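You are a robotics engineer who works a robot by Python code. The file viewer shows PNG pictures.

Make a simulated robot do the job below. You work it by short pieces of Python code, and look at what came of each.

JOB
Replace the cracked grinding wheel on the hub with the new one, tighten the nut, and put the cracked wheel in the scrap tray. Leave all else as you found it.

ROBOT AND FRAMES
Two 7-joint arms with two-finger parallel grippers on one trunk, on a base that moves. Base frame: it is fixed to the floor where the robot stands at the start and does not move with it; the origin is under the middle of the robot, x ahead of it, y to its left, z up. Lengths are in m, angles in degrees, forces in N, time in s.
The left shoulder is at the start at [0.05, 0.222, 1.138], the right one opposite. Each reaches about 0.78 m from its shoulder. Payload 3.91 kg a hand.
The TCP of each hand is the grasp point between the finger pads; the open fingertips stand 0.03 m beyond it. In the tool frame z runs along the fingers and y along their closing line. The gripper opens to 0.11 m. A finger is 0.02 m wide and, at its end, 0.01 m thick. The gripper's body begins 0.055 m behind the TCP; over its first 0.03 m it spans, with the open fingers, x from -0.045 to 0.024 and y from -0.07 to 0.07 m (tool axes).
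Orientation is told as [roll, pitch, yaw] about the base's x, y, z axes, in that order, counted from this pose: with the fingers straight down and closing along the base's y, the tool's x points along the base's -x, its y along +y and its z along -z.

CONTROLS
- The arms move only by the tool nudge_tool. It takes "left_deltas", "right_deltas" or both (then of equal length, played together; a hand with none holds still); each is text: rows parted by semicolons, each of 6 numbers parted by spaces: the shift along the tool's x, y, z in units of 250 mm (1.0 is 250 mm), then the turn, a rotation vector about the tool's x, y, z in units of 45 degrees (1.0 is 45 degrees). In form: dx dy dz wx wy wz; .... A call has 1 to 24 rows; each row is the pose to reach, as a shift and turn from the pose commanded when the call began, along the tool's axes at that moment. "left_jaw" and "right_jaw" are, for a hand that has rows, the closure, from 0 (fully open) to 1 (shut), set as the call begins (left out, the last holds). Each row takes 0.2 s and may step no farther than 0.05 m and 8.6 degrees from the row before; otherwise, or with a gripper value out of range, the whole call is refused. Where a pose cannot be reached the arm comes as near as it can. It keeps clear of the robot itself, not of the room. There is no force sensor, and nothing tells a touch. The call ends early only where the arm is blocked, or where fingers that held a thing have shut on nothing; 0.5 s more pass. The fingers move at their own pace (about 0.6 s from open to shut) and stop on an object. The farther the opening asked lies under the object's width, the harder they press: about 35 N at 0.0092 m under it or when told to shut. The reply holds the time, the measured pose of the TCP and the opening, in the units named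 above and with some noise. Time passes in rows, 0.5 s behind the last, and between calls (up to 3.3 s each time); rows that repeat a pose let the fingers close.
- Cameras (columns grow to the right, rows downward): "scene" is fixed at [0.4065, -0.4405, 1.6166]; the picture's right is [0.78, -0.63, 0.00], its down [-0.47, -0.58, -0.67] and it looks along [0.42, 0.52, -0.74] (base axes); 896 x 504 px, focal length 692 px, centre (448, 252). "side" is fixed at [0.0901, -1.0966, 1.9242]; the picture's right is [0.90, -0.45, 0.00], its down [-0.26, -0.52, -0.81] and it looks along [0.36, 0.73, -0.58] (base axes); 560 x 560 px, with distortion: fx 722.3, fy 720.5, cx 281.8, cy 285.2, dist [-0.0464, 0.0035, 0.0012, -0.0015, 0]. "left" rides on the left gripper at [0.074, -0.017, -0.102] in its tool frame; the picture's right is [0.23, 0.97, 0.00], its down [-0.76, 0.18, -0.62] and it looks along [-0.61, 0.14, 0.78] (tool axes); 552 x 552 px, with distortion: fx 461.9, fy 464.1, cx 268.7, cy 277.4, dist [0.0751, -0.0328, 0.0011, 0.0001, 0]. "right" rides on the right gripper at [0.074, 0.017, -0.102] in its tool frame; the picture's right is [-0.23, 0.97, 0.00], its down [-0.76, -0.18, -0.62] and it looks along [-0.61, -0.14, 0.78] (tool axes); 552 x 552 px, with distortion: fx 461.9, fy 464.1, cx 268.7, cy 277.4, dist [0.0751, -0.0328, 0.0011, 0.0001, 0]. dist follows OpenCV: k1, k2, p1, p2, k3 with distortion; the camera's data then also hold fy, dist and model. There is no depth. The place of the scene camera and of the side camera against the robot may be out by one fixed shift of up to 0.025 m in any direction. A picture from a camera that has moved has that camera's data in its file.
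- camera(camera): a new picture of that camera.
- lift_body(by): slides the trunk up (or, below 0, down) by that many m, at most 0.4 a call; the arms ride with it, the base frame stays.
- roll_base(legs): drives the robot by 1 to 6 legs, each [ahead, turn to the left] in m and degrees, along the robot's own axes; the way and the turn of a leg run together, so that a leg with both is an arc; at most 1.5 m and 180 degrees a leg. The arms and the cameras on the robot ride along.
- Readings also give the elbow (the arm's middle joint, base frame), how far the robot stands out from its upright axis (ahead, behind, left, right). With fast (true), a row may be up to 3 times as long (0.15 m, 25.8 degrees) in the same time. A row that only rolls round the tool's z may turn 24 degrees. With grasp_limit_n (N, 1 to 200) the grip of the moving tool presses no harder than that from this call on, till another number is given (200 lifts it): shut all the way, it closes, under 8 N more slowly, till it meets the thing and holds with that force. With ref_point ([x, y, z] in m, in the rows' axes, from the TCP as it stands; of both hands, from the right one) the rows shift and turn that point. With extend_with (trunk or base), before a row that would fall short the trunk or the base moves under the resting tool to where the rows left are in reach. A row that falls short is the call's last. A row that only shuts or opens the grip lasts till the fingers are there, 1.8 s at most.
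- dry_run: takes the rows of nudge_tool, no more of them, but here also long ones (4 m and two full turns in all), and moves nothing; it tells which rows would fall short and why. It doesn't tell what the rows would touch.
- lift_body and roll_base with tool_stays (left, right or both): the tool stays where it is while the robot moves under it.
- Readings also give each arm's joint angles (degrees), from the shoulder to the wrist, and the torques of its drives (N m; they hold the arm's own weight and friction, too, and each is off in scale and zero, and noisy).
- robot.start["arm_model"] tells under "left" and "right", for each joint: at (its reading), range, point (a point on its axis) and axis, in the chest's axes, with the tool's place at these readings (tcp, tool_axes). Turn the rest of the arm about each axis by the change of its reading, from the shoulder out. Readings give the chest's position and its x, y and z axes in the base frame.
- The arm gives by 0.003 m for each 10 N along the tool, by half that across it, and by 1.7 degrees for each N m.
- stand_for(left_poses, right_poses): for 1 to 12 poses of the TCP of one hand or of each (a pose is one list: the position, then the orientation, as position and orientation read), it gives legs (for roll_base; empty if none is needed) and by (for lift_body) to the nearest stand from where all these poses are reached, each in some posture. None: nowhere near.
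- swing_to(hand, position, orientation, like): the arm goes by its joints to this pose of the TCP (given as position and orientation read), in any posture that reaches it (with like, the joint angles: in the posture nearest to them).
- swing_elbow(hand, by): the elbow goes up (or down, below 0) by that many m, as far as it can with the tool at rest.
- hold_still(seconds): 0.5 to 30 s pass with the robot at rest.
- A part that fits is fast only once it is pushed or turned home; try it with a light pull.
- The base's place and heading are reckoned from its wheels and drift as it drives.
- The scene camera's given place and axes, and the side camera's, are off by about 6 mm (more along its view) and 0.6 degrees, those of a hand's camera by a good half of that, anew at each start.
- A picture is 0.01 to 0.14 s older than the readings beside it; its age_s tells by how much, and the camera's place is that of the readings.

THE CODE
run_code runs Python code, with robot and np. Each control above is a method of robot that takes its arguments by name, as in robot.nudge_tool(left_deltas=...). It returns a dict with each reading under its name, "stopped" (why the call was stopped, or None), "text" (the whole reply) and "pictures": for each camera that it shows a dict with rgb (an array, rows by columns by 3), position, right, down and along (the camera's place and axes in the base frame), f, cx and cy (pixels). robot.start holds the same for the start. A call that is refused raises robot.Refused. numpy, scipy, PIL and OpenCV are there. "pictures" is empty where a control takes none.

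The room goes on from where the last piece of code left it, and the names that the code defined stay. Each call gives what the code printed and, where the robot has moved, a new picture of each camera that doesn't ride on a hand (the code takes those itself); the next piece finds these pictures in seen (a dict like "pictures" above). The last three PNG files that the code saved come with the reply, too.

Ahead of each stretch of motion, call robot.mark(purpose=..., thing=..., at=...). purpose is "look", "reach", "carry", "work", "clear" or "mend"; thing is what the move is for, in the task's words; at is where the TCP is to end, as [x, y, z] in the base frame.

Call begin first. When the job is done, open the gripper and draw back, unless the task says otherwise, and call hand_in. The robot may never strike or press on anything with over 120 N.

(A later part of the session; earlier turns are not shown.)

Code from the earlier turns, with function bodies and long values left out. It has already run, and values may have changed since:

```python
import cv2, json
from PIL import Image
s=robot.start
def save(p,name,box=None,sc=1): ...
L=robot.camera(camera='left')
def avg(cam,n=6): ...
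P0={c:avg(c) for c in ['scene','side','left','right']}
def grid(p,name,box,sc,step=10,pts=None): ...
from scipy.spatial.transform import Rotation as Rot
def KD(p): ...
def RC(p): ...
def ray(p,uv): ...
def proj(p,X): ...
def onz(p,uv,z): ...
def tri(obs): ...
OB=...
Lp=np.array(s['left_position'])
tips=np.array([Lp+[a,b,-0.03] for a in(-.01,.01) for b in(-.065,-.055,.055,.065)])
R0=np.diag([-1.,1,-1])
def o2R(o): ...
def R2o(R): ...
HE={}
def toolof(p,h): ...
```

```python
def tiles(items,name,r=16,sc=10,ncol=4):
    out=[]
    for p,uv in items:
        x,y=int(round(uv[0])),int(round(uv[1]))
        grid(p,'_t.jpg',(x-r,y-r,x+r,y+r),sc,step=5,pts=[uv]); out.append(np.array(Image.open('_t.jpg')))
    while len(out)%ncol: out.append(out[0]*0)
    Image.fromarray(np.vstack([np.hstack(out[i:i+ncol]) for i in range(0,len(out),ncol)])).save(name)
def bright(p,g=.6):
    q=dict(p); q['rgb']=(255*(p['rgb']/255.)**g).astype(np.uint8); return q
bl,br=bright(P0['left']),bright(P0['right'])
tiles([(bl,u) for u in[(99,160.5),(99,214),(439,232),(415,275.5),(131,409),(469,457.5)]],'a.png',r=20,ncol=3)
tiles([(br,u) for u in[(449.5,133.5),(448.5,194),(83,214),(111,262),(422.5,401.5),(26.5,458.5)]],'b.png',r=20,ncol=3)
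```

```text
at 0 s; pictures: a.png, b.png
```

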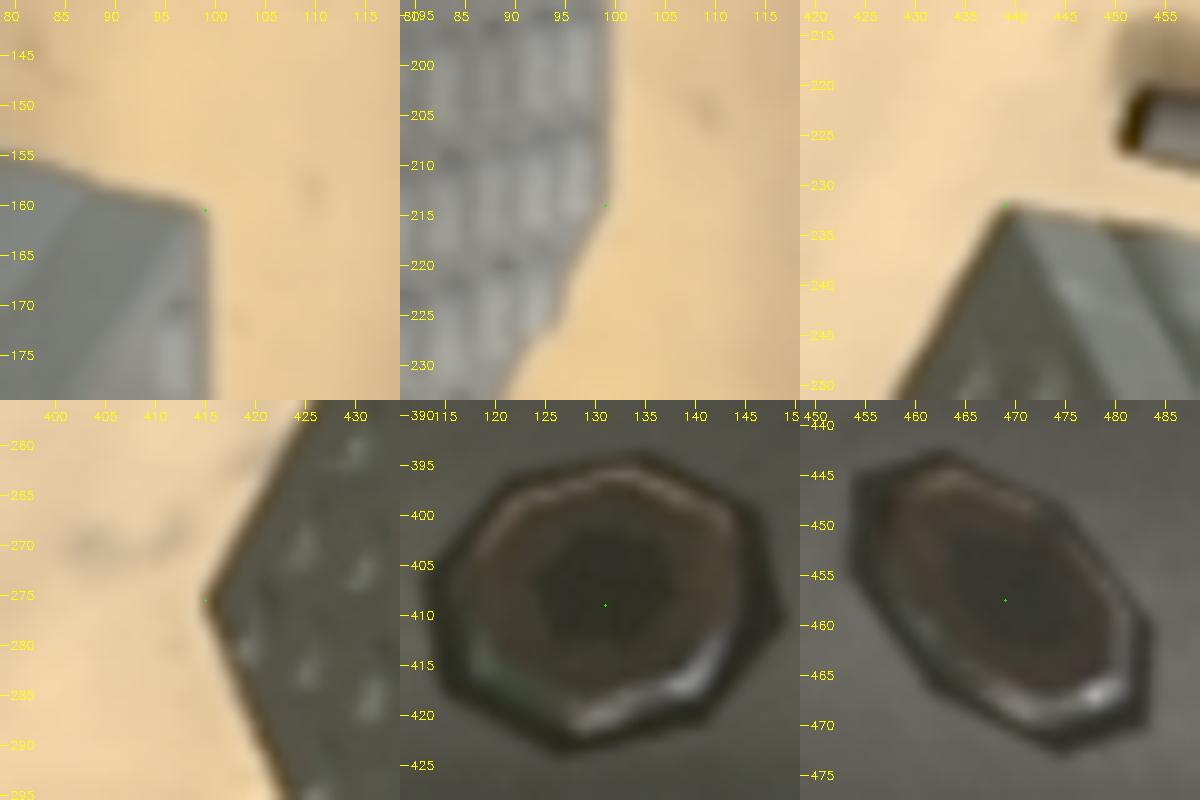

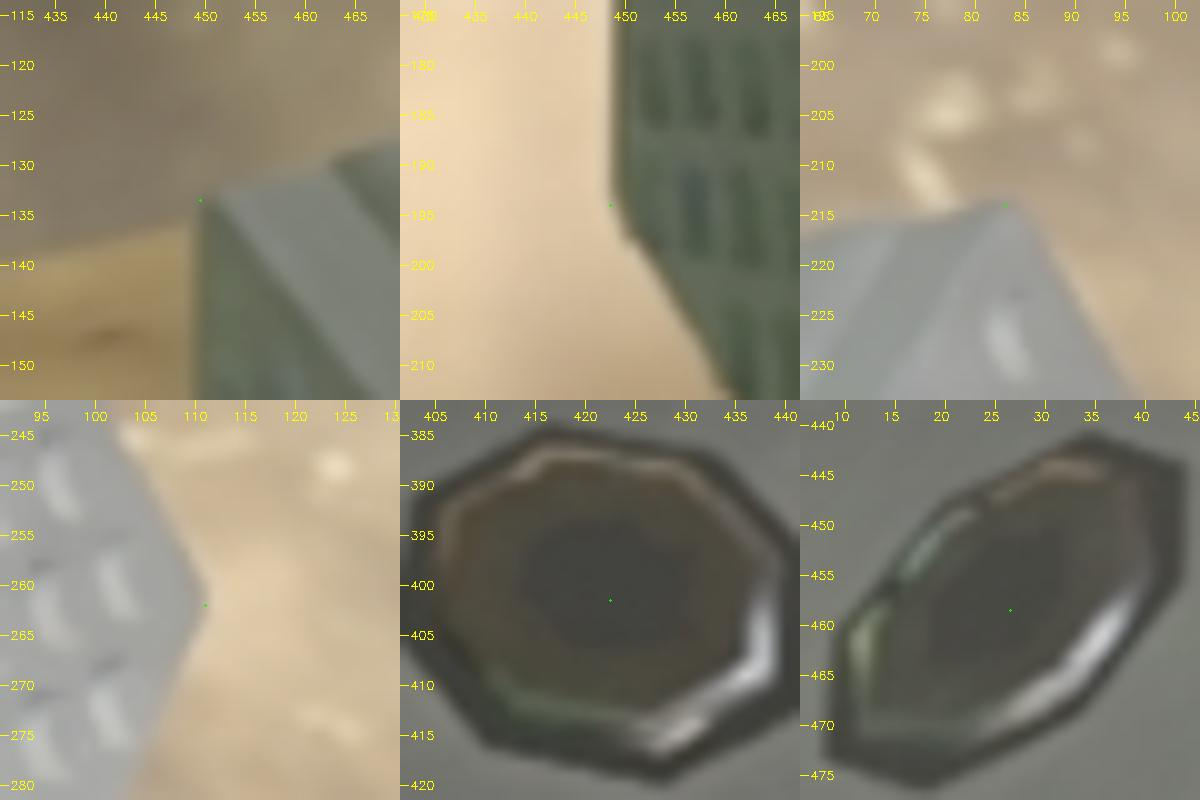

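```python
PAR={}; RES={}; VIEW={}
def par(k,v,sig=None):
    PAR[k]=np.array(v,float).ravel().copy()
    if sig is not None:
        v0=PAR[k].copy(); sg=np.array(sig,float); RES['prior_'+k]=([k],lambda P,k=k,v0=v0,sg=sg:(P[k]-v0)/sg)
d2r=np.pi/180
for c in('scene','side'): par('c_'+c,np.zeros(6),[.004,.004,.007]+[.4*d2r]*3)
for c in('left','right'): par('c_'+c,np.zeros(6),[.0025,.0025,.004]+[.3*d2r]*3)
par('shift',np.zeros(3),.012)
def rv(v): return cv2.Rodrigues(np.array(v,float))[0]
def Rz(a): return rv([0,0,a*d2r])
def Rx(a): return rv([a*d2r,0,0])
def Ry(a): return rv([0,a*d2r,0])
EPC=np.array([0.6,0,0])
def addview(name,p,cam,ep=0):
    VIEW[name]=dict(p=p,cam=cam,ep=ep,R=RC(p))
    if cam in('left','right'): par('v_'+name,np.zeros(6),[.0005]*3+[.05*d2r]*3)
def vkeys(name):
    if name[:2]=='T_': return ['c_'+name[2:]]
    v=VIEW[name]; c=v['cam']
    return ['c_'+c]+(['shift'] if c in('scene','side') else ['v_'+name]+(['ep%d'%v['ep']] if v['ep'] else []))
def mk(p,pos,R):
    q=dict(p); q['position']=pos; q['right'],q['down'],q['along']=R; return q
def cam(name,P=None):
    P=P or PAR
    if name[:2]=='T_':
        c=name[2:]; p=P0[c]; pos,R=HE[c]; e=P['c_'+c]
        return mk(p,pos+e[:3]@R,rv(e[3:])@R)
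    v=VIEW[name]; c=v['cam']; R=v['R']; pos=v['p']['position']; e=P['c_'+c]
    if c in('scene','side'): return mk(v['p'],pos+e[:3]@R+P['shift'],rv(e[3:])@R)
    e=e+P['v_'+name]; pos=pos+e[:3]@R; R=rv(e[3:])@R
    if v['ep']:
        o=P['ep%d'%v['ep']]; Q=rv([0,0,o[2]]); pos=EPC+Q@(pos-EPC)+[o[0],o[1],0]; R=R@Q.T
    return mk(v['p'],pos,R)
def obs(key,view,keys,fn,uv,sig=.5):
    uv=np.array(uv,float)
    RES[key+'@'+view]=(vkeys(view)+keys,lambda P:((proj(cam(view,P),fn(P))-uv)/sig).ravel())
def pt(name,o,sig=.5):
    if 'X_'+name not in PAR: par('X_'+name,tri([(cam(v),u) for v,u in o.items()])[0])
    for v,u in o.items(): obs(name,v,['X_'+name],lambda P,n=name:P['X_'+n],u,sig)
def solve(it=8,verbose=False):
    global COV,IDX
    used=set(k for ks,f in RES.values() for k in ks)
    IDX={};n=0
    for k in PAR:
        if k in used: IDX[k]=slice(n,n+len(PAR[k])); n+=len(PAR[k])
    for _ in range(it):
        H=np.zeros((n,n)); g=np.zeros(n); cost=0;m=0
        for key,(ks,f) in RES.items():
            r=f(PAR); cols=[];ix=[]
            for k in dict.fromkeys(ks):
                for j in range(len(PAR[k])):
                    PAR[k][j]+=1e-6; cols.append((f(PAR)-r)/1e-6); PAR[k][j]-=1e-6; ix.append(IDX[k].start+j)
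            J=np.array(cols).T; w=np.ones(len(r)) if key[:5]=='prior' else 1/np.maximum(1,np.abs(r)/2)
            H[np.ix_(ix,ix)]+=J.T@(J*w[:,None]); g[ix]+=J.T@(w*r); cost+=(w*r*r).sum(); m+=len(r)
        H+=np.eye(n)*1e-3
        d=-np.linalg.solve(H,g)
        for k in IDX: PAR[k]+=d[IDX[k]]
        if np.abs(d).max()<2e-5: break
    COV=np.linalg.inv(H); print('cost',round(cost,1),'m',m,'n',n)
    if verbose:
        for key,(ks,f) in RES.items():
            r=f(PAR)
            if np.abs(r).max()>2.5: print('  big',key,np.round(r,1)[:12])
def show(*ks):
    for k in ks: print(k,PAR[k],'+-',np.sqrt(np.diag(COV)[IDX[k]]))
for c in P0: addview(c,P0[c],c)
for k,o in OB.items(): pt(k,o,2. if k[:4]=='tray' else 1.)
par('pad',[.009,.0,.055,.029],[.002,.0002,.0003,.0015])  # half width, x off, half gap, tip z
par('screw',[.024,.025,-.06],[.003,.02,.02])
padf=lambda P:np.array([[P['pad'][1]+sx*P['pad'][0],sy*P['pad'][2],P['pad'][3]] for sy in(-1,1) for sx in(1,-1)])
scf=lambda P:np.array([P['screw']*[1,-1,1],P['screw']])
obs('pad','T_left',['pad'],padf,[(99.2,159.8),(99.2,214),(438.8,231.6),(414.6,275.5)],.7)
obs('pad','T_right',['pad'],padf,[(83.3,213),(111.5,262),(449.3,133.3),(448.5,194.5)],.7)
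obs('sc','T_left',['screw'],scf,[(131.3,407.3),(469.8,456.3)],.5)
obs('sc','T_right',['screw'],scf,[(25.6,457),(422.2,400)],.5)
# left fingertip in fixed cams
tl,Rl=toolof(P0['left'],'left')
obs('tip','scene',['pad'],lambda P:tl+[0,-.064,-P['pad'][3]],(140.8,221.3),1.5)
obs('tip','side',['pad'],lambda P:tl+[0,.055,-P['pad'][3]],(169.3,211),1.)
solve(verbose=True)
show('c_scene','c_side','shift','c_left','c_right','pad','screw',*['X_'+k for k in OB])
```

```text
cost 21.3 m 144 n 88
c_scene [-0.0002 -0.001   0.0008 -0.0055 -0.0005 -0.0088] +- [0.0036 0.0036 0.0054 0.0046 0.0051 0.0043]
c_side [-0.0003  0.0011 -0.0056  0.0076  0.0031  0.0002] +- [0.0037 0.0037 0.006  0.0036 0.0036 0.0039]
shift [-0.0068 -0.0085  0.0058] +- [0.005  0.0057 0.006 ]
c_left [-0.0001 -0.003  -0.0041 -0.0047  0.004   0.0005] +- [0.0004 0.0009 0.0012 0.0032 0.0026 0.0015]
c_right [ 0.0014 -0.      0.006   0.0057 -0.0013 -0.0004] +- [0.0004 0.0009 0.0012 0.0032 0.0026 0.0013]
pad [ 0.0096 -0.      0.0551  0.0282] +- [0.0001 0.0002 0.0003 0.0013]
screw [ 0.023   0.0249 -0.0645] +- [0.0008 0.0004 0.0014]
X_newc [0.5947 0.1711 0.9019] +- [0.0017 0.0012 0.003 ]
X_ring [0.7946 0.2139 0.8783] +- [0.0031 0.0019 0.0035]
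X_boltNR [ 0.5753 -0.0681  0.8731] +- [0.0023 0.0015 0.0035]
X_boltFR [ 0.6275 -0.0684  0.8728] +- [0.0025 0.0015 0.0035]
X_stud [ 0.6012 -0.0207  0.9641] +- [0.0032 0.0057 0.0079]
X_blkA [0.7709 0.1614 0.8695] +- [0.0028 0.0016 0.0034]
X_blkB [0.7723 0.0621 0.8684] +- [0.0026 0.0013 0.0031]
X_trayFL [ 0.6674 -0.1197  0.895 ] +- [0.0059 0.0074 0.0131]
X_trayNL [ 0.5111 -0.1169  0.8905] +- [0.0027 0.0018 0.0047]
X_trayNR [ 0.5108 -0.2763  0.8918] +- [0.0033 0.0023 0.0047]
X_trayFR [ 0.6704 -0.2787  0.8954] +- [0.0051 0.0043 0.0103]
X_tabNR [ 0.4788 -0.3087  0.8551] +- [0.0019 0.0018 0.0035]
X_tabFR [ 1.1055 -0.3078  0.8476] +- [0.0082 0.0042 0.0079]
X_crack [ 0.5556 -0.0447  0.9356] +- [0.0022 0.0015 0.0031]
at 0 s; pictures: none, as the robot has not moved
```

```python
from scipy.ndimage import map_coordinates, gaussian_filter, gaussian_filter1d
def circ(c,r,n=72,a0=0,a1=360):
    a=np.linspace(a0,a1,n,endpoint=False)*d2r; return np.array(c)+r*np.c_[np.cos(a),np.sin(a),0*a]
def snap(img,u,nrm,w=3,thr=6):
    t=np.arange(-w-1.5,w+1.51,.25); out=[];ok=[]
    H,W=img.shape[:2]
    pts=u[:,None,:]+t[None,:,None]*nrm[:,None,:]
    v=np.stack([map_coordinates(img[...,k].astype(float),[pts[...,1],pts[...,0]],order=1,mode='nearest') for k in range(3)],-1)
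    g=np.linalg.norm(gaussian_filter1d(v,2.4,axis=1,order=1),axis=-1)*4
    for i in range(len(u)):
        j=6+np.argmax(g[i,6:-6]); a,b,c=g[i,j-1:j+2]
        good=b>thr and b>=a and b>=c and 3<u[i,0]<W-4 and 3<u[i,1]<H-4
        dt=.5*(a-c)/(a-2*b+c) if good and a-2*b+c<0 else 0
        out.append(u[i]+(t[j]+dt*.25)*nrm[i]); ok.append(good)
    return np.array(out),np.array(ok)
def handmask(p,h,gap=.11):
    m=np.zeros((552,552),np.uint8); c=cam('T_'+h)
    for sy in(-1,1):
        for z0,z1,th in((.0,.03,.011),(-.055,.01,.022)):
            b=[[x,sy*(gap/2+y),z] for x in(-.011,.011) for y in(0,th) for z in(z0,z1)]
            cv2.fillConvexPoly(m,cv2.convexHull(proj(c,b).astype(np.int32)),1)
    u=proj(c,[[.0235,y,-.055] for y in np.linspace(-.05,.06,10)]); k=np.polyfit(u[:,0],u[:,1],1)
    yy,xx=np.mgrid[:552,:552]; m[yy>np.polyval(k,xx)]=1
    return cv2.dilate(m,np.ones((11,11),np.uint8))>0
def vmask(view):
    if view[:2]=='T_': return None
    v=VIEW[view]
    if v['cam'] in('left','right'): return handmask(v['p'],v['cam'],v['p'].get('gap',.11))
EDG={}
def addcirc(key,view,keys,fn,a0=0,a1=360,n=60,w=3,thr=8,sig=.8):
    p=cam(view); c,r=fn(PAR)
    u=proj(p,circ(c,r,n,a0,a1)); t=proj(p,circ(c,r,n,a0+.5,a1+.5))-u; nr=np.c_[t[:,1],-t[:,0]]; nr/=np.linalg.norm(nr,axis=1)[:,None]
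    sc=np.abs(((proj(p,circ(c,r+1e-4,n,a0,a1))-u)*nr).sum(1))/1e-4
    e,ok=snap(p['rgb'],u,nr,w,thr); m=vmask(view)
    if m is not None: ok&=~m[np.clip(e[:,1].astype(int),0,551),np.clip(e[:,0].astype(int),0,551)]
    e,sc=e[ok],sc[ok]
    if len(e)<3: RES.pop(key+'@'+view,None); return
    EDG[key+'@'+view]=e
    def f(P):
        c,r=fn(P); X=onz(cam(view,P),e,c[2]); return (np.linalg.norm((X-c)[:,:2],axis=1)-r)*sc/sig
    RES[key+'@'+view]=(vkeys(view)+keys,f)
def facing(view,c,h=60):
    d=cam(view)['position']-c[:3]; a=np.arctan2(d[1],d[0])/d2r; return dict(a0=a-h,a1=a+h,n=20)
par('new',PAR['X_newc']); par('old',[.6012,-.0207,.9356]); par('W',[.0625,.016,.0345,.016]) # R, thickness, label R, bore R
par('fl',[.006,.028,.012,.015])  # flange top over wheel, R, boss top, boss R
def wheelobs(k,v,w=3,label=True):
    addcirc(k+'top',v,[k,'W'],lambda P:(P[k],P['W'][0]),w=w)
    addcirc(k+'bot',v,[k,'W'],lambda P:(P[k]-[0,0,P['W'][1]],P['W'][0]),w=w,**facing(v,PAR[k]))
    if label: addcirc(k+'lab',v,[k,'W'],lambda P:(P[k],P['W'][2]),w=w,n=40)
def rect(view,z,box,res=.001):
    xs=np.arange(box[0],box[1],res); ys=np.arange(box[2],box[3],res)
    X,Y=np.meshgrid(xs[::-1],ys[::-1],indexing='ij'); p=cam(view) if isinstance(view,str) else view
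    G=np.c_[X.ravel(),Y.ravel(),np.full(X.size,z)]
    u=proj(p,G); cz=((G-p['position'])@p['along'])/np.linalg.norm(G-p['position'],axis=1); u[cz<.65]=-10
    u=u.reshape(*X.shape,2).astype(np.float32)
    im=cv2.remap(p['rgb'],u[...,0],u[...,1],cv2.INTER_CUBIC)
    m=vmask(view) if isinstance(view,str) else None
    val=np.ones(p['rgb'].shape[:2],np.uint8) if m is None else (~m).astype(np.uint8)
    return im,cv2.remap(val,u[...,0],u[...,1],cv2.INTER_NEAREST),u
for v in('scene','side','left'): 
    p=cam(v); 
pts=np.vstack([circ(PAR[k]+[0,0,dz],r) for k in('new','old') for dz,r in((0,.0625),(-.016,.0625),(0,.0345))])
grid(cam('scene'),'a.png',(210,230,430,450),4,pts=proj(cam('scene'),pts))
box=(.45,.95,-.33,.45)
Image.fromarray(np.vstack([np.hstack([rect(v,.856,box)[0] for v in vv]) for vv in(('scene','side'),('left','right'))])).save('b.png')
```

```text
at 0 s; pictures: a.png, b.png
```

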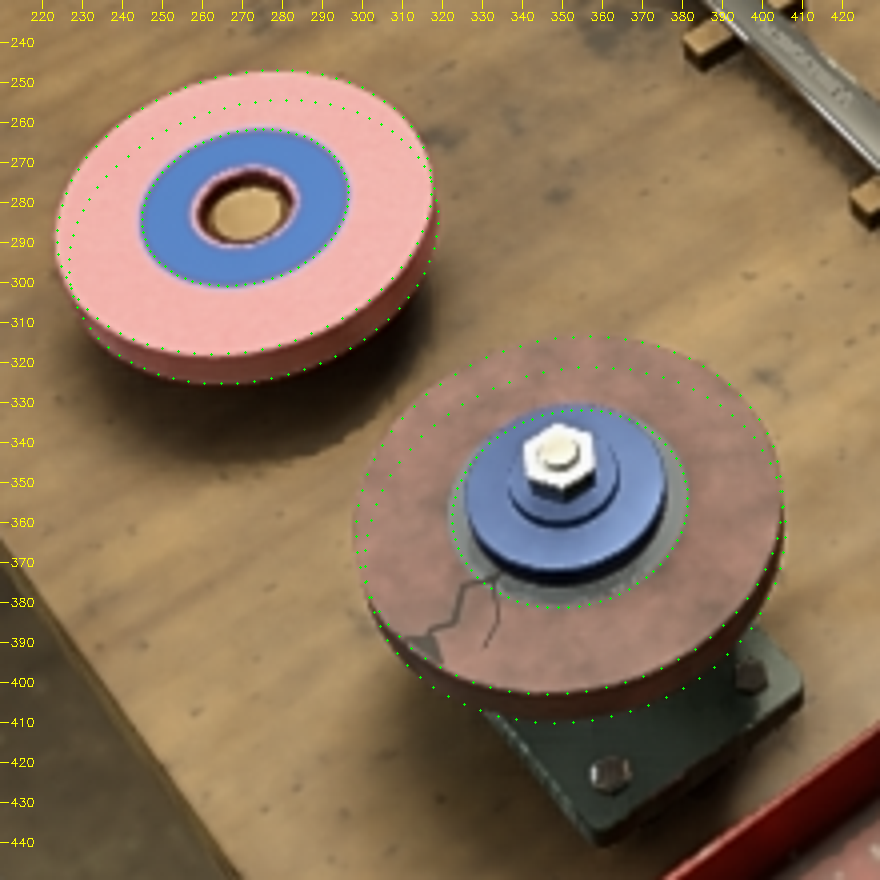

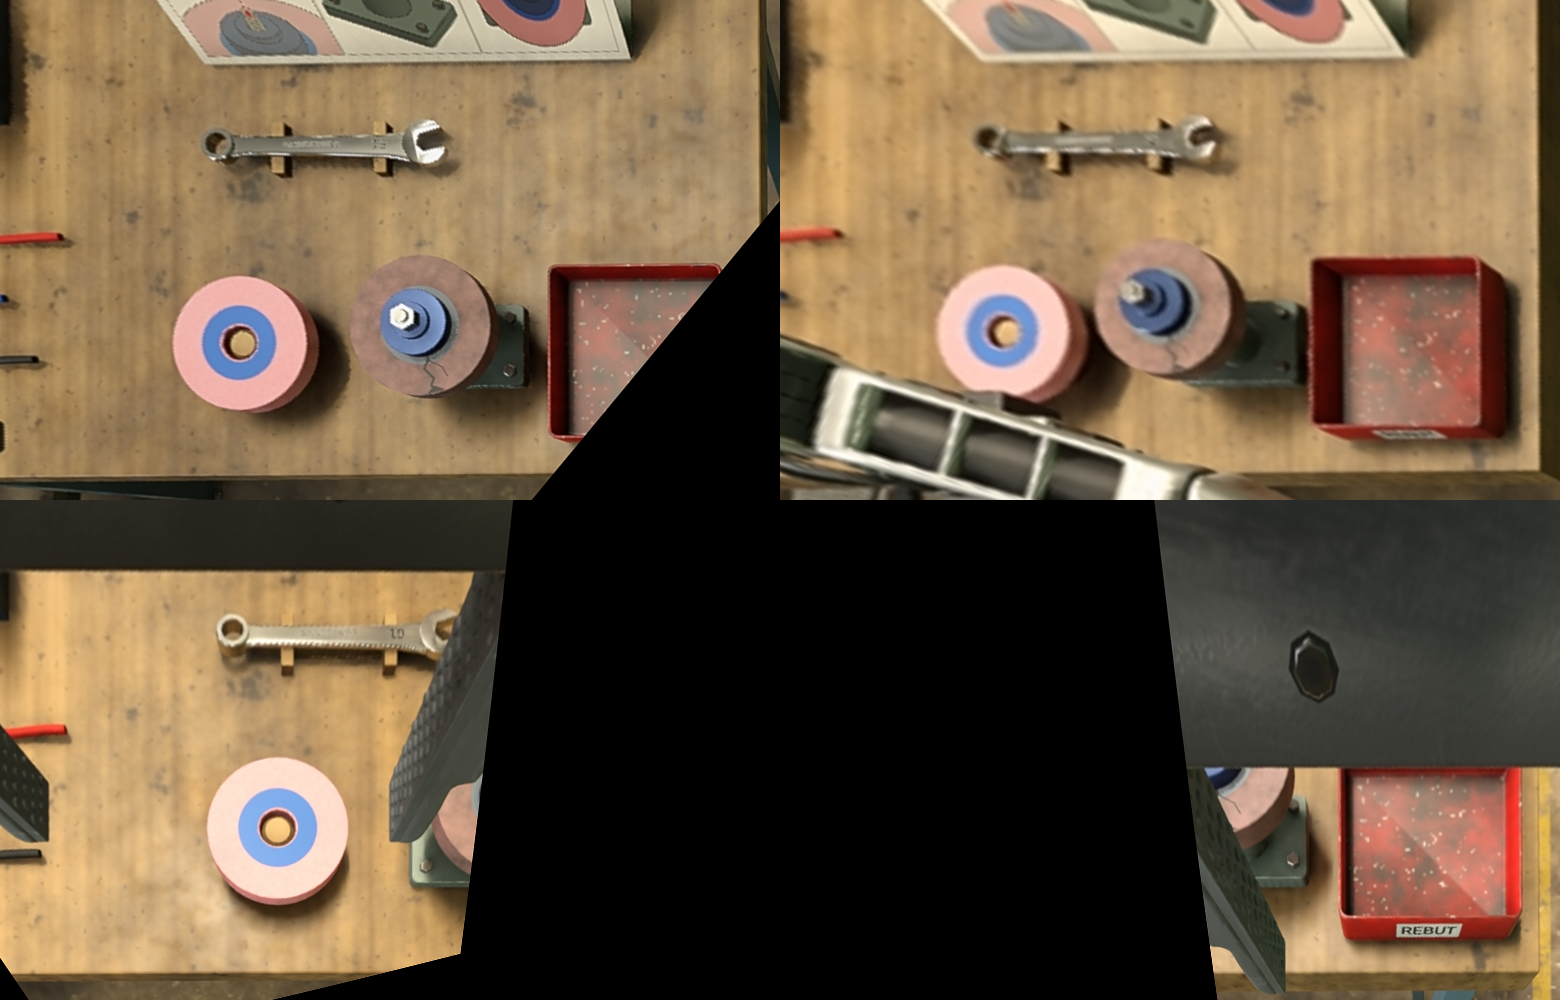

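```python
par('zt',[.856])
def tabmask(im):
    hsv=cv2.cvtColor(cv2.GaussianBlur(im,(0,0),1),cv2.COLOR_RGB2HSV).astype(int)
    return (hsv[...,0]>=10)&(hsv[...,0]<=24)&(hsv[...,1]>35)&(hsv[...,2]>70)
def hp(im):
    g=np.log(im[...,0].astype(np.float32)+5); return cv2.GaussianBlur(g,(0,0),1.0)-cv2.GaussianBlur(g,(0,0),5)
def match(va,vb,box=(.48,.885,-.30,.45),r=16,s=5,thr=.75,st=26,sig=.0005,excl=[(.765,.84,-.02,.26)]):
    z=PAR['zt'][0]; A,ma,ua=rect(va,z,box); B,mb,ub=rect(vb,z,box)
    m=(ma>0)&(mb>0)&tabmask(A)&tabmask(B); xs=np.arange(box[0],box[1],.001)[::-1]; ys=np.arange(box[2],box[3],.001)[::-1]
    for e in excl: m[np.ix_((xs>e[0])&(xs<e[1]),(ys>e[2])&(ys<e[3]))]=0
    m=cv2.erode(m.astype(np.uint8),np.ones((7,7),np.uint8))>0
    a,b=hp(A),hp(B); UA=[];UB=[];ds=[]
    for i in range(r+s+1,a.shape[0]-r-s-1,st):
        for j in range(r+s+1,a.shape[1]-r-s-1,st):
            if m[i-r:i+r+1,j-r:j+r+1].mean()<.99: continue
            c=cv2.matchTemplate(b[i-r-s:i+r+s+1,j-r-s:j+r+s+1],a[i-r:i+r+1,j-r:j+r+1],cv2.TM_CCOEFF_NORMED)
            k,l=np.unravel_index(c.argmax(),c.shape)
            if c.max()<thr or min(k,l)==0 or max(k,l)==2*s: continue
            dk=k-s+.5*(c[k-1,l]-c[k+1,l])/(c[k-1,l]-2*c[k,l]+c[k+1,l]); dl=l-s+.5*(c[k,l-1]-c[k,l+1])/(c[k,l-1]-2*c[k,l]+c[k,l+1])
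            UA.append(ua[i,j]); UB.append(proj(cam(vb),[xs[i]-dk*.001,ys[j]-dl*.001,z])); ds.append((dk,dl))
    print(va,vb,len(UA),np.median(ds,0) if ds else None,np.std(ds,0) if ds else None)
    if len(UA)<2: return
    UA,UB=np.array(UA,float),np.array(UB)
    RES['tab_'+va+'@'+vb]=(vkeys(va)+vkeys(vb)+['zt'],lambda P:((onz(cam(va,P),UA,P['zt'][0])-onz(cam(vb,P),UB,P['zt'][0]))[:,:2]/sig).ravel())
match('scene','left'); match('scene','side',sig=.001); match('side','left',sig=.001)
for v in('scene','side','left'): wheelobs('new',v,2)
for v in('scene','side','left','right'): wheelobs('old',v,2,label=False)
RES['tabc']=(['X_tabNR','X_tabFR','zt'],lambda P:(np.array([P['X_tabNR'][2],P['X_tabFR'][2]])-P['zt'])/.001)
RES['crk']=(['X_crack','old'],lambda P:(P['X_crack'][2:]-P['old'][2])/.0003)
RES['studc']=(['X_stud','old'],lambda P:(P['X_stud'][:2]-P['old'][:2])/.0003)
for v in('scene','left'): addcirc('bore',v,['new','W'],lambda P:(P['new'],P['W'][3]),w=1,n=24)
solve()
hubc=lambda P,dz:np.r_[P['X_stud'][:2],P['old'][2]+dz]
for v in('scene','side'):
    addcirc('fl',v,['old','fl','X_stud'],lambda P:(hubc(P,P['fl'][0]),P['fl'][1]),w=1.5,n=30,**({} if v=='scene' else dict(a0=-10,a1=140)))
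    addcirc('flb',v,['old','fl','X_stud'],lambda P:(hubc(P,0),P['fl'][1]),w=1.5,**facing(v,PAR['old']))
solve()
show('c_scene','c_side','shift','c_left','c_right','pad','zt','new','old','W','fl',*['X_'+k for k in OB])
pts=np.vstack([circ(hubc(PAR,dz),r) for dz,r in((0,PAR['fl'][1]),PAR['fl'][:2],PAR['fl'][2:])])
grid(cam('scene'),'a.png',(315,320,390,390),12,pts=proj(cam('scene'),pts),step=5)
grid(cam('side'),'b.png',(255,310,297,345),20,pts=proj(cam('side'),pts),step=5)
```

```text
scene left 69 [-2.9858 -0.3215] [0.5597 0.3425]
scene side 143 [-1.6181 -0.9361] [0.3981 0.9732]
side left 46 [-1.1474 -0.6399] [0.5615 0.4872]
cost 172.2 m 1225 n 99
cost 200.2 m 1312 n 103
c_scene [-0.001  -0.0003  0.0014 -0.0107 -0.0039 -0.0104] +- [0.0029 0.0028 0.0046 0.001  0.0016 0.0014]
c_side [ 0.0002  0.0009 -0.0049  0.005   0.002  -0.0024] +- [0.0029 0.0029 0.0049 0.0009 0.0016 0.0012]
shift [-0.0095 -0.0066  0.0002] +- [0.0036 0.0044 0.0043]
c_left [ 0.0002 -0.0028 -0.0044 -0.0059  0.0057  0.0007] +- [0.0003 0.0008 0.0012 0.0015 0.0018 0.0013]
c_right [ 0.0011  0.0001  0.0056  0.0056 -0.0032 -0.0005] +- [0.0003 0.0008 0.0011 0.0021 0.0021 0.0012]
pad [ 0.0096 -0.      0.0552  0.0283] +- [0.0001 0.0002 0.0003 0.0012]
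zt [0.8578] +- [0.0019]
new [0.5953 0.1712 0.9017] +- [0.0009 0.0007 0.0018]
old [ 0.601  -0.0193  0.9357] +- [0.001  0.0006 0.0017]
W [0.0626 0.0154 0.0348 0.0159] +- [0.0002 0.0002 0.0001 0.0001]
fl [0.0089 0.0282 0.012  0.015 ] +- [ 0.0005  0.0002 31.6228 31.6228]
X_newc [0.5944 0.1706 0.9026] +- [0.0014 0.0011 0.0025]
X_ring [0.794  0.2133 0.8789] +- [0.0023 0.0016 0.0027]
X_boltNR [ 0.575  -0.0673  0.8741] +- [0.0017 0.0012 0.0029]
X_boltFR [ 0.6269 -0.0677  0.874 ] +- [0.0019 0.0013 0.0029]
X_stud [ 0.601  -0.0192  0.9632] +- [0.001  0.0006 0.0023]
X_blkA [0.77   0.1608 0.8705] +- [0.0021 0.0014 0.0027]
X_blkB [0.771  0.0616 0.8698] +- [0.002  0.0012 0.0025]
X_trayFL [ 0.6672 -0.1174  0.8935] +- [0.0056 0.0071 0.0127]
X_trayNL [ 0.5109 -0.1161  0.8916] +- [0.0024 0.0017 0.0043]
X_trayNR [ 0.5098 -0.2753  0.8933] +- [0.003  0.0021 0.0044]
X_trayFR [ 0.6699 -0.2757  0.893 ] +- [0.0045 0.0037 0.0096]
X_tabNR [ 0.4775 -0.3072  0.8576] +- [0.0013 0.0015 0.0021]
X_tabFR [ 1.0945 -0.3091  0.8574] +- [0.0034 0.0019 0.0021]
X_crack [ 0.5559 -0.0438  0.9357] +- [0.0012 0.0009 0.0018]
at 0 s; pictures: a.png, b.png
```

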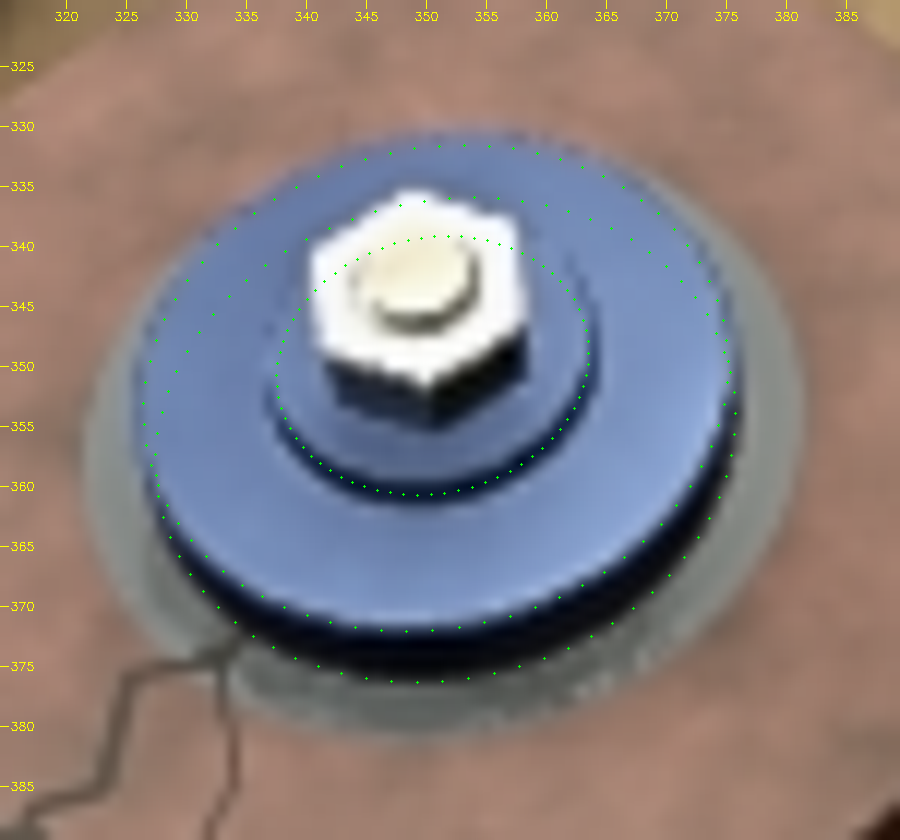

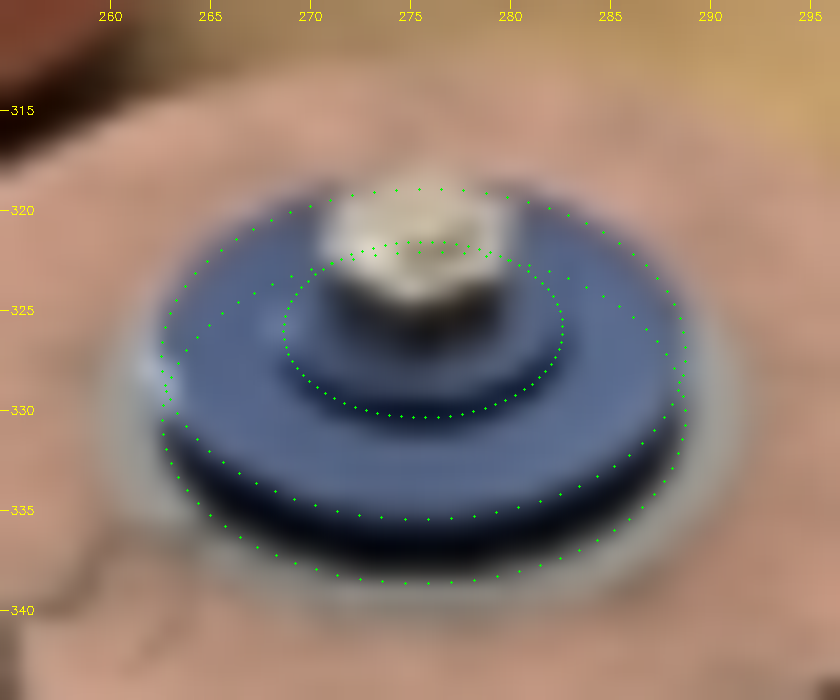

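```python
u=np.array([(349,334.9),(357.2,338),(358.6,346.6),(350.2,351.6),(341.4,348.3),(340.3,339.7)])
X=onz(cam('scene'),u,.9607); c=X.mean(0); d=X-c
print(c,np.linalg.norm(d,axis=1),np.arctan2(d[:,1],d[:,0])/d2r%60)
def rgrid(view,z,box,name=None,res=.0002,step=.01,pts=None):
    a=rect(view,z,box,res)[0].copy()
    for x in np.arange(np.ceil(box[0]/step)*step,box[1],step):
        Y=int(round((box[1]-x)/res))-1; cv2.line(a,(0,Y),(10,Y),(0,255,255),1); cv2.putText(a,'%.3f'%x,(12,Y+4),0,.4,(0,255,255),1)
        for y in np.arange(np.ceil(box[2]/step)*step,box[3],step): cv2.circle(a,(int(round((box[3]-y)/res))-1,Y),1,(0,255,255),-1)
    for y in np.arange(np.ceil(box[2]/step)*step,box[3],step):
        X=int(round((box[3]-y)/res))-1; cv2.line(a,(X,0),(X,10),(0,255,255),1); cv2.putText(a,'%.3f'%y,(X-18,22),0,.35,(0,255,255),1)
    if pts is not None:
        for q in pts: cv2.circle(a,(int(round((box[3]-q[1])/res))-1,int(round((box[1]-q[0])/res))-1),2,(255,0,0),-1)
    if name: Image.fromarray(a).save(name)
    return a
Image.fromarray(np.vstack([rgrid(v,.877,(.76,.83,-.02,.24)) for v in('scene','left','side')])).save('a.png')
print(onz(cam('scene'),[(611,349),(411,187)],.858))
print(tri([(cam('scene'),(738,146)),(cam('side'),(498,238))]),tri([(cam('scene'),(485,4)),(cam('side'),(386,164))]))
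print(onz(cam('side'),[(90,517),(108,515),(125,556)],.5),onz(cam('side'),[(146,375),(120,359)],0))
for y in(-.1,0): 
    for uv in[(108,515),(125,558),(25,325)]:
        d=ray(cam('side'),uv);o=cam('side')['position'];print(y,o+d*(y-o[1])/d[1])
print(robot.stand_for(left_poses=[[.794,.125,.895,0,0,90],[.794,.125,1.0,0,0,90]]))
print(robot.stand_for(left_poses=[[.794,.125,.895,0,0,-90],[.794,.125,1.0,0,0,-90]]))
```

```text
[ 0.6013 -0.0191  0.9607] [0.0117 0.0109 0.0119 0.0118 0.0111 0.012 ] [58.3082  1.1634 56.4753 59.8684  0.0976 56.5882]
[[ 0.8918 -0.1806  0.858 ]
 [ 0.8836  0.2384  0.858 ]]
(array([ 1.0203, -0.1895,  1.1426]), [array([ 3. , -5.2]), array([-1.7,  2.6])]) (array([1.0406, 0.2476, 1.1172]), [array([-0.,  0.]), array([ 0., -0.])])
[[ 0.1378  0.0328  0.5   ]
 [ 0.1774  0.0196  0.5   ]
 [ 0.1816 -0.1046  0.5   ]] [[0.5221 0.9877 0.    ]
 [0.4576 1.1245 0.    ]]
-0.1 [ 0.1669 -0.1     0.6514]
-0.1 [ 0.1811 -0.1     0.4864]
-0.1 [ 0.1079 -0.1     1.1873]
0 [0.1757 0.     0.5248]
0 [0.1912 0.     0.3434]
0 [0.1108 0.     1.1139]
{'stopped': None, 'text': 'legs: [[0.3, 0.0]]\nby: 0.0', 'legs': [[0.3, 0.0]], 'by': 0.0, 'pictures': {}}
{'stopped': None, 'text': 'legs: [[0.3, 0.0]]\nby: 0.0', 'legs': [[0.3, 0.0]], 'by': 0.0, 'pictures': {}}
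at 0 s; pictures: scene, side, a.png
```

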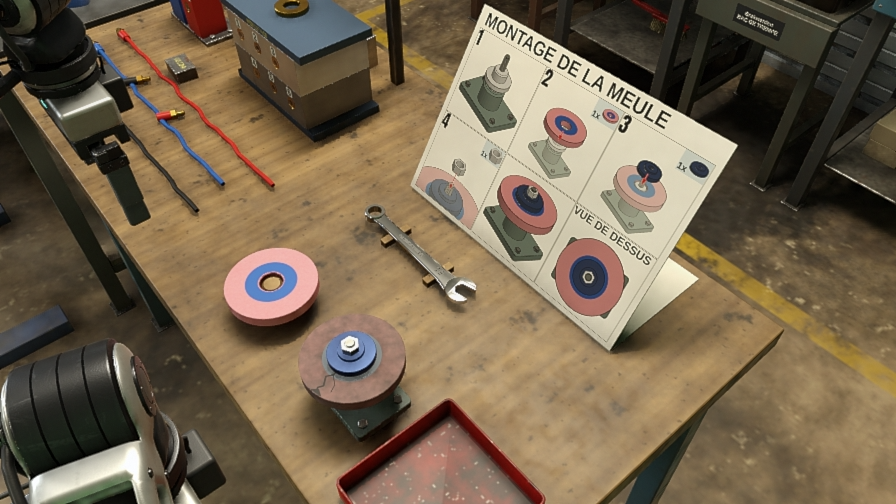

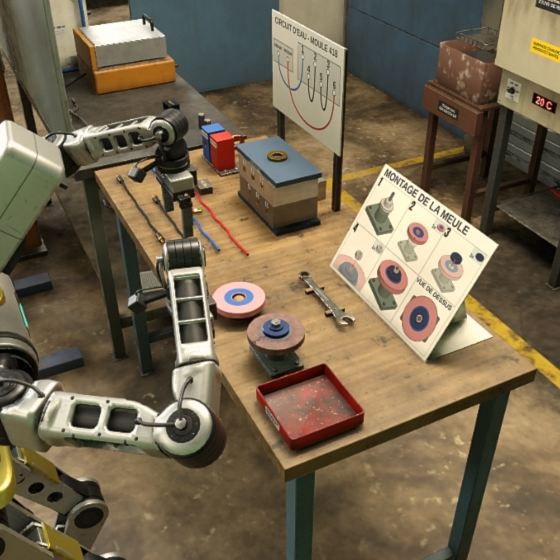

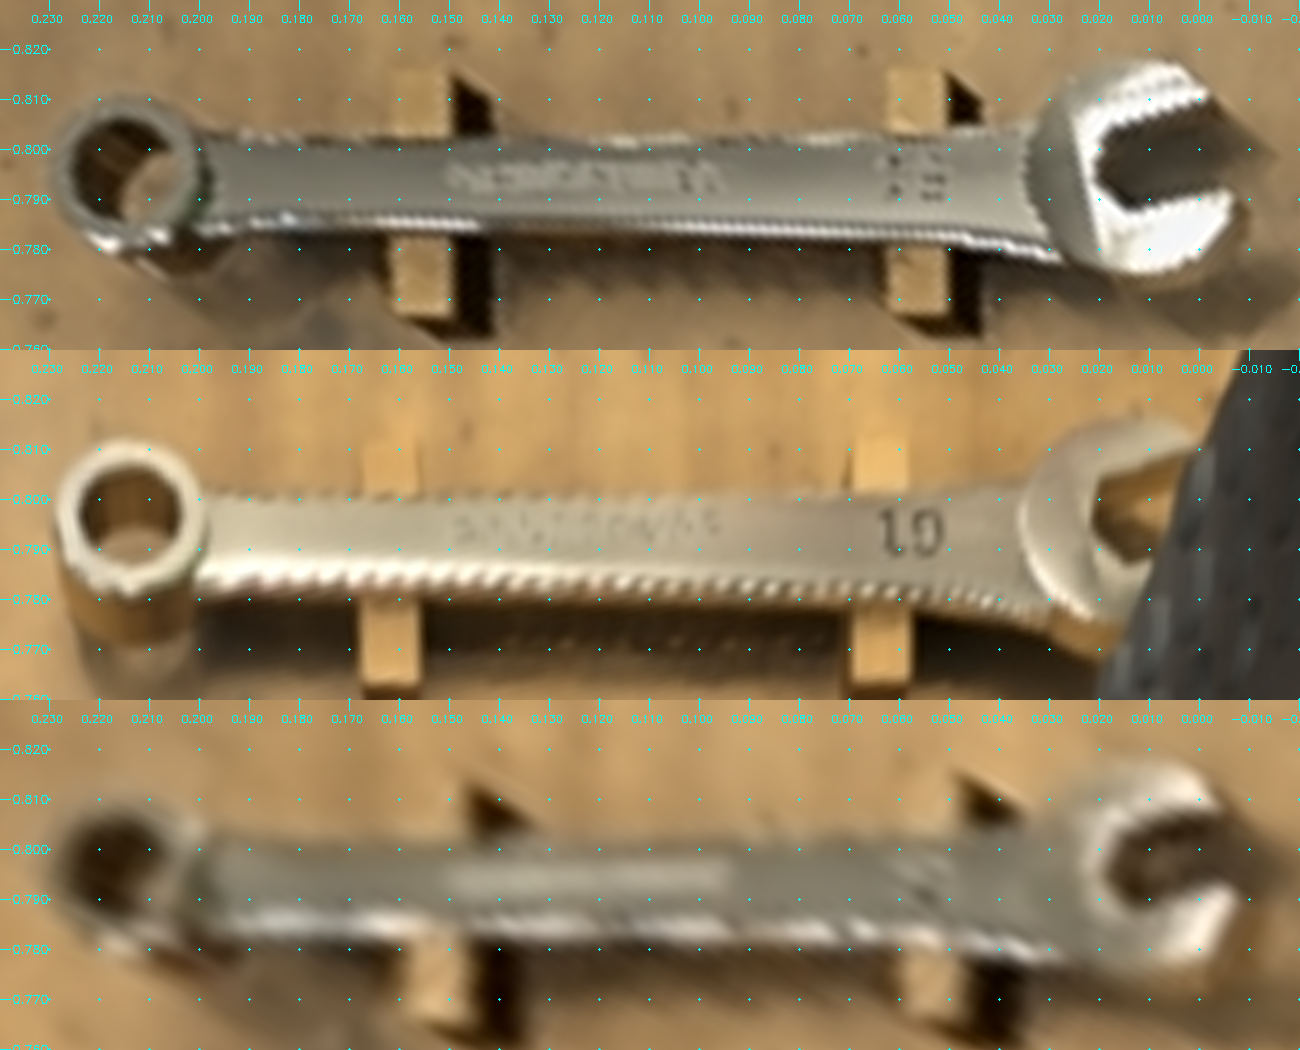

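```python
AM=s['arm_model']
def fk(h,q,full=False):
    m=AM[h]; R=np.eye(3); t=np.zeros(3); ps=[];ax=[]
    for i in range(7):
        a=np.array(m['axis'][i]); a=a/np.linalg.norm(a); p=np.array(m['point'][i])
        ps.append(R@p+t); ax.append(R@a)
        Q=rv(a*(q[i]-m['at'][i])*d2r); t=R@(p-Q@p)+t; R=R@Q
    P=R@np.array(m['tcp'])+t; T=R@np.array(m['tool_axes']).T
    return (P,T,np.array(ps),np.array(ax)) if full else (P,T)
def logR(R): return Rot.from_matrix(R).as_rotvec()
def ik(h,p,R,q0,it=60,centre=0.):
    q=np.array(q0,float); lo,hi=np.array(AM[h]['range']).T
    for k in range(it):
        P,T,ps,ax=fk(h,q,True); e=np.r_[p-P,.3*logR(R@T.T)]
        if np.linalg.norm(e)<1e-5 and not centre: break
        J=np.vstack([np.cross(ax,P-ps).T,.3*ax.T]); free=np.ones(7)
        for _ in range(2):
            Jf=J*free; Ji=Jf.T@np.linalg.inv(Jf@Jf.T+1e-5*np.eye(6)); d=Ji@e/d2r
            if centre and k<it-6:
                u=(2*q-lo-hi)/(hi-lo); d+=(np.diag(free)-Ji@Jf)@(-centre*u**5)
            d*=min(1,15/max(np.abs(d).max(),1e-9))
            bad=((q+d<lo)&(q<=lo))|((q+d>hi)&(q>=hi))
            if not bad.any(): break
            free[bad]=0
        q=np.clip(q+d,lo,hi)
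    P,T,ps,ax=fk(h,q,True)
    return q,np.linalg.norm(np.r_[p-P,.3*logR(R@T.T)]),ps[3]
for h in AM:
    p=np.array(AM[h]['point']); print(np.linalg.norm(p[3]-p[1]),np.linalg.norm(p[5]-p[3]))
    q=list(AM[h]['at']); 
    for e in(2,15,30,45): q[3]=e; ps=fk(h,q,True)[2]; print(e,np.linalg.norm(ps[5]-ps[1]))
def down(yaw): return Rz(yaw)@R0
def side(yaw,pitch=0,yup=-1):
    # fingers along +x turned by yaw, pitched down; tool y up (yup=1) or down
    z=np.array([1.,0,0]); y=np.array([0,0,yup*1.]); return Rz(yaw)@Ry(pitch)@np.c_[np.cross(y,z),y,z]
rng=np.random.default_rng(0)
def sols(h,p,R,chest,n=14):
    lo,hi=np.array(AM[h]['range']).T; out=[]
    for k in range(n):
        q0=AM[h]['at'] if k==0 else rng.uniform(lo*.7+hi*.3-20,hi*.7+lo*.3+20)
        q,e,el=ik(h,np.array(p)-chest,R,q0,60,20.)
        if e<1e-3 and not any(np.abs(q-o[0]).max()<25 for o in out): out.append((q,el+chest))
    return out
for ch in([.2,0,1.138],[.2,0,1.22]):
    ch=np.array(ch); print('chest',ch)
    for nm,h,p,R in[('span+90','left',(.7925,.135,.893),down(90)),('span-90','left',(.7925,.135,.893),down(-90)),
        ('new','left',(.529,.171,.894),side(0)),('hub','left',(.554,.028,.928),side(-45)),('hubup','left',(.554,.028,.99),side(-45)),
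        ('tray','left',(.555,-.16,.915),side(-45,22)),('nut','right',(.601,-.019,.98),down(0))]:
        for q,el in sols(h,p,R,ch,8): print(' ',nm,np.round(q),np.round(el,2))
```

```text
0.2982852493838742 0.28874336356009983
2 0.5862782861801739
15 0.5858690013936396
30 0.5760450464483462
45 0.5563676235476122
0.2982816454292822 0.2886729983909129
2 0.5862033678638702
15 0.5857964784394738
30 0.5759764788481699
45 0.5563042244597548
chest [0.2   0.    1.138]
  span+90 [ 86.  14. -96.  47. -88.  83. -57.] [0.54 0.28 1.12]
  span+90 [ 65. -23.  33.  47. 139. 103. -96.] [0.51 0.12 1.03]
  span+90 [104. -23. 147.  47.  42.  66. -97.] [0.52 0.12 1.19]
  span+90 [  61.  -10.   -0.   48.   -5. -108.   97.] [0.52 0.17 1.01]
  span-90 [ 83.  14. -86.  47.  83. -87. -57.] [0.54 0.28 1.1 ]
  new [ -46.   -7.   -9.  134. -137.   -2. -145.] [0.05 0.18 0.92]
  new [-29.  34. -35. 134.  98.  47.  -1.] [0.14 0.38 0.91]
  new [-46.  -8.  -9. 134.  -1.   1.  79.] [0.05 0.18 0.92]
  hub [ -18.   18.  -24.  132. -133.   22. -126.] [0.18 0.31 0.86]
  hub [-18.  17. -24. 132.  48. -22.  52.] [0.18 0.3  0.86]
  hub [-11.  30. -34. 132.  15. -14.  93.] [0.22 0.36 0.88]
  hubup [ -16.    9.  -20.  141. -141.   39. -119.] [0.19 0.26 0.85]
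  hubup [ -8.  25. -30. 141.  21. -29.  90.] [0.23 0.34 0.86]
  tray [ 10.  -3. -58. 115. -11. -57. 107.] [0.31 0.19 0.85]
  tray [  97.   -8. -127.  115.    2.  -68. -147.] [0.54 0.16 1.16]
  nut [ 104.   18. -100.  100.  -78.   82. -100.] [ 0.53 -0.3   1.2 ]
  nut [101.  19. -97. 100. 100. -85.  80.] [ 0.53 -0.3   1.19]
chest [0.2  0.   1.22]
  span+90 [ 77.  10. -93.  38. -94.  77. -61.] [0.54 0.25 1.15]
  span+90 [ 70.   9. -73.  38.  67. -83. 118.] [0.53 0.25 1.13]
  span+90 [ 58.  -2. -21.  38.  16. -95. 105.] [0.51 0.2  1.08]
  span-90 [ 89. -23. 134.  38.  53.  64.  83.] [0.53 0.12 1.2 ]
  span-90 [ 76.  10. -92.  38. -95.  77. 119.] [0.54 0.25 1.15]
  new [ -39.   10.  -17.  117. -124.  -24. -146.] [0.08 0.27 0.98]
  new [-41.   1. -11. 117.  31.  17.  54.] [0.07 0.22 0.98]
  new [-28.  30. -36. 117.  81.  46.  19.] [0.14 0.36 0.98]
  new [   8.   48.  -81.  117.  -79.  -79. -160.] [0.28 0.43 1.01]
  hub [  -9.   32.  -41.  116. -122.   -4. -131.] [0.22 0.37 0.96]
  hub [-19.  19. -26. 116.  96. -14.   2.] [0.17 0.31 0.95]
  hub [ -2.  38. -51. 116.  83.  12.  29.] [0.25 0.39 0.98]
  hubup [ -17.   22.  -27.  128. -131.   16. -128.] [0.18 0.32 0.95]
  hubup [  53.   49. -109.  128.  -65.  -49. -157.] [0.41 0.43 1.09]
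  hubup [-16.  24. -29. 128.  43. -14.  60.] [0.19 0.33 0.95]
  tray [  1.  -2. -55. 104. -14. -40. 105.] [0.27 0.19 0.92]
  tray [  78.   -5. -129.  104.  -12.  -67. -153.] [0.54 0.18 1.15]
  nut [  92.   18. -101.  100.  -90.   79.  -99.] [ 0.54 -0.3   1.23]
  nut [ 88.  19. -97. 100.  87. -83.  81.] [ 0.54 -0.3   1.21]
at 0 s; pictures: none, as the robot has not moved
```

```python
ST=dict(s)
def meas(h): return np.array(ST[h+'_position']),o2R(ST[h+'_orientation'])
CMD={h:meas(h) for h in AM}
def rows(h,poses,frm=None):
    p0,R_=frm or CMD[h]
    return '; '.join(' '.join('%.5f'%v for v in np.r_[R_.T@(np.array(p)-p0)/.25,logR(R_.T@R)/d2r/45]) for p,R in poses)
sh=np.array([.2,0,.08])
for nm,h,p,R in[('span+90','left',(.7925,.135,.893),down(90)),('span-90','left',(.7925,.135,.893),down(-90)),
        ('new','left',(.529,.171,.894),side(0)),('new+','left',(.529,.171,.894),side(0,0,1)),('prenew','left',(.495,.171,.894),side(0)),('prenew+','left',(.495,.171,.894),side(0,0,1)),
        ('hub','left',(.554,.028,.928),side(-45)),('hub+','left',(.554,.028,.928),side(-45,0,1)),('hub30','left',(.544,.014,.928),side(-30)),
        ('tray','left',(.555,-.16,.915),side(-45,22)),('tray+','left',(.555,-.16,.915),side(-45,22,1))]:
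    r=robot.dry_run(**{h+'_deltas':rows(h,[(np.array(p)-sh,R)])}); print(nm,r['text'],'\n')
print(r.keys())
```

```text
span+90 every row is in reach 

span-90 left hand would fall short: row 1 (row 1: joint 7 at its end (1 is at the shoulder); short by 0.21 m and 51.0 degrees; another posture of the arm reaches the last pose; with extend_with the robot looks for a place from which the rows are in reach) 

new left hand would fall short: row 1 (row 1: joint 4 at its end (1 is at the shoulder); short by 0.177 m and 56.0 degrees; the last pose is in reach with the trunk moved by -0.05 m; with extend_with the robot looks for a place from which the rows are in reach) 

new+ left hand would fall short: row 1 (row 1: joint 3, 5, 6 at its end (1 is at the shoulder); short by 0.096 m and 31.0 degrees; another posture of the arm reaches the last pose; with extend_with the robot looks for a place from which the rows are in reach) 

prenew left hand would fall short: row 1 (row 1: joint 4 at its end (1 is at the shoulder); short by 0.204 m and 63.0 degrees; no clear posture reaches the last pose from here; it does with the base -0.1 m ahead and 0.0 to the left; it does with the tool turned by [0.0, -11.0, -11.0] degrees about the base axes; with extend_with the robot looks for a place from which the rows are in reach) 

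prenew+ left hand would fall short: row 1 (row 1: joint 4 at its end (1 is at the shoulder); short by 0.167 m and 52.0 degrees; no clear posture reaches the last pose from here; it does with the base -0.1 m ahead and 0.0 to the left; it does with the tool turned by [0.0, -11.0, -11.0] degrees about the base axes; with extend_with the robot looks for a place from which the rows are in reach) 

hub every row is in reach 

hub+ left hand would fall short: row 1 (row 1: joint 3, 4, 5 at its end (1 is at the shoulder); short by 0.144 m and 59.0 degrees; another posture of the arm reaches the last pose; with extend_with the robot looks for a place from which the rows are in reach) 

hub30 left hand would fall short: row 1 (row 1: the arm would meet the robot's body; short by 0.041 m and 11.0 degrees; the last pose is in reach with the trunk moved by -0.05 m; with extend_with the robot looks for a place from which the rows are in reach) 

tray left hand would fall short: row 1 (row 1: joint 5 at its end (1 is at the shoulder); short by 0.096 m and 16.0 degrees; another posture of the arm reaches the last pose; with extend_with the robot looks for a place from which the rows are in reach) 

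tray+ left hand would fall short: row 1 (row 1: joint 2, 5 at its end (1 is at the shoulder); short by 0.068 m and 20.0 degrees; another posture of the arm reaches the last pose; with extend_with the robot looks for a place from which the rows are in reach) 

dict_keys(['stopped', 'text', 'left hand would fall short', 'pictures'])
at 0 s; pictures: scene, side
```

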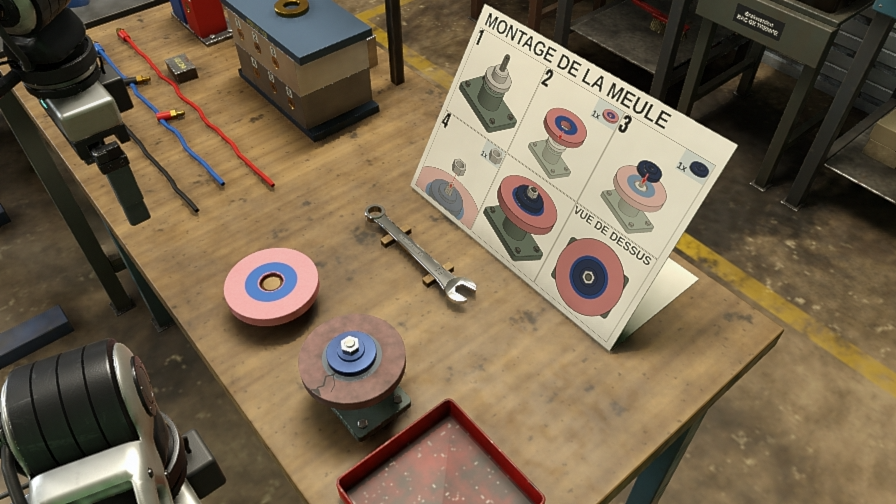

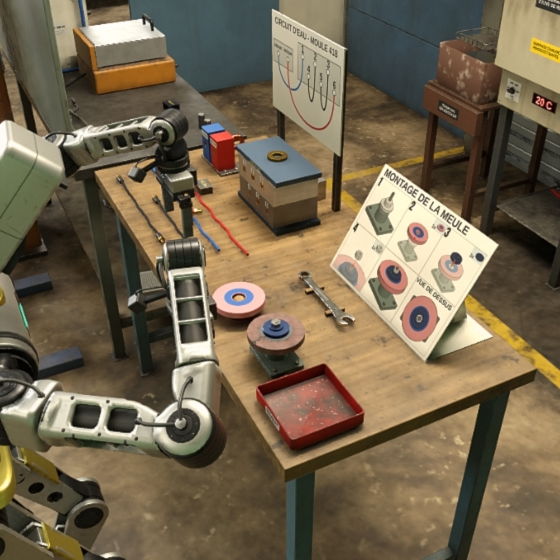

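```python
EP=0; LOG=[]
def upd(r):
    global ST
    if 'left_position' in r: ST={k:v for k,v in r.items() if k!='pictures'}; LOG.append(ST)
robot.mark(purpose='reach',thing='spanner',at=[.7925,.135,.893])
r=robot.roll_base(legs=[[0.2,0]]); upd(r); print(r['text']); print(r['pictures'].keys())
def fkpose(h,S=None):
    S=S or ST; P,T=fk(h,S[h+'_joint angles']); A=np.array(S['chest axes']).T
    return np.array(S['chest position'])+A@P,A@T
P1={c:avg(c,3) for c in('left','right')}
for h in AM:
    t,R=toolof(P1[h],h); f=fkpose(h); print(h,'cam',t,R2o(R),'fk',f[0],R2o(f[1]))
    save(P1[h],h+'.png',sc=1.5)
```

```text
clock: 1.9
left_position: [0.6754, 0.1903, 1.1593]
left_orientation: [0.0, -0.1, 0.1]
left_finger_gap: 0.11
left_joint angles: [116.0, 35.6, -89.1, 80.5, -71.2, 108.9, -131.7]
left_joint torques: [12.74, -0.85, 5.26, -1.05, 0.04, 0.05, 0.06]
left_elbow: [0.4778, 0.3813, 1.2498]
right_position: [0.5678, -0.1716, 1.0971]
right_orientation: [0.1, 0.0, 0.1]
right_finger_gap: 0.1098
right_joint angles: [93.1, 43.9, -63.2, 114.2, -75.0, 115.2, -105.8]
right_joint torques: [8.47, -0.03, 5.67, -0.96, 0.06, 0.08, -0.1]
right_elbow: [0.4803, -0.4156, 1.1604]
trunk travel left (down, up): [-0.38, 0.102]
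robot x, y, heading: [0.2032, 0.0008, -0.1]
stands out: [0.52, 0.293, 0.442, 0.484]
chest position: [0.2031, -0.0009, 1.1385]
chest axes: [[1.0, 0.0018, -0.0002], [-0.0018, 1.0, 0.0], [0.0002, 0.0, 1.0]]
dict_keys([])
left cam [0.6745 0.1911 1.1595] [ 0.1221 -0.1906  0.0471] fk [0.675  0.1903 1.1594] [ 0.0702 -0.1183  0.1878]
right cam [ 0.5688 -0.1727  1.0962] [0.0095 0.0252 0.1317] fk [ 0.5682 -0.1726  1.0968] [-0.0297  0.0445  0.1095]
at 2 s; pictures: scene, side, left.png, right.png
```

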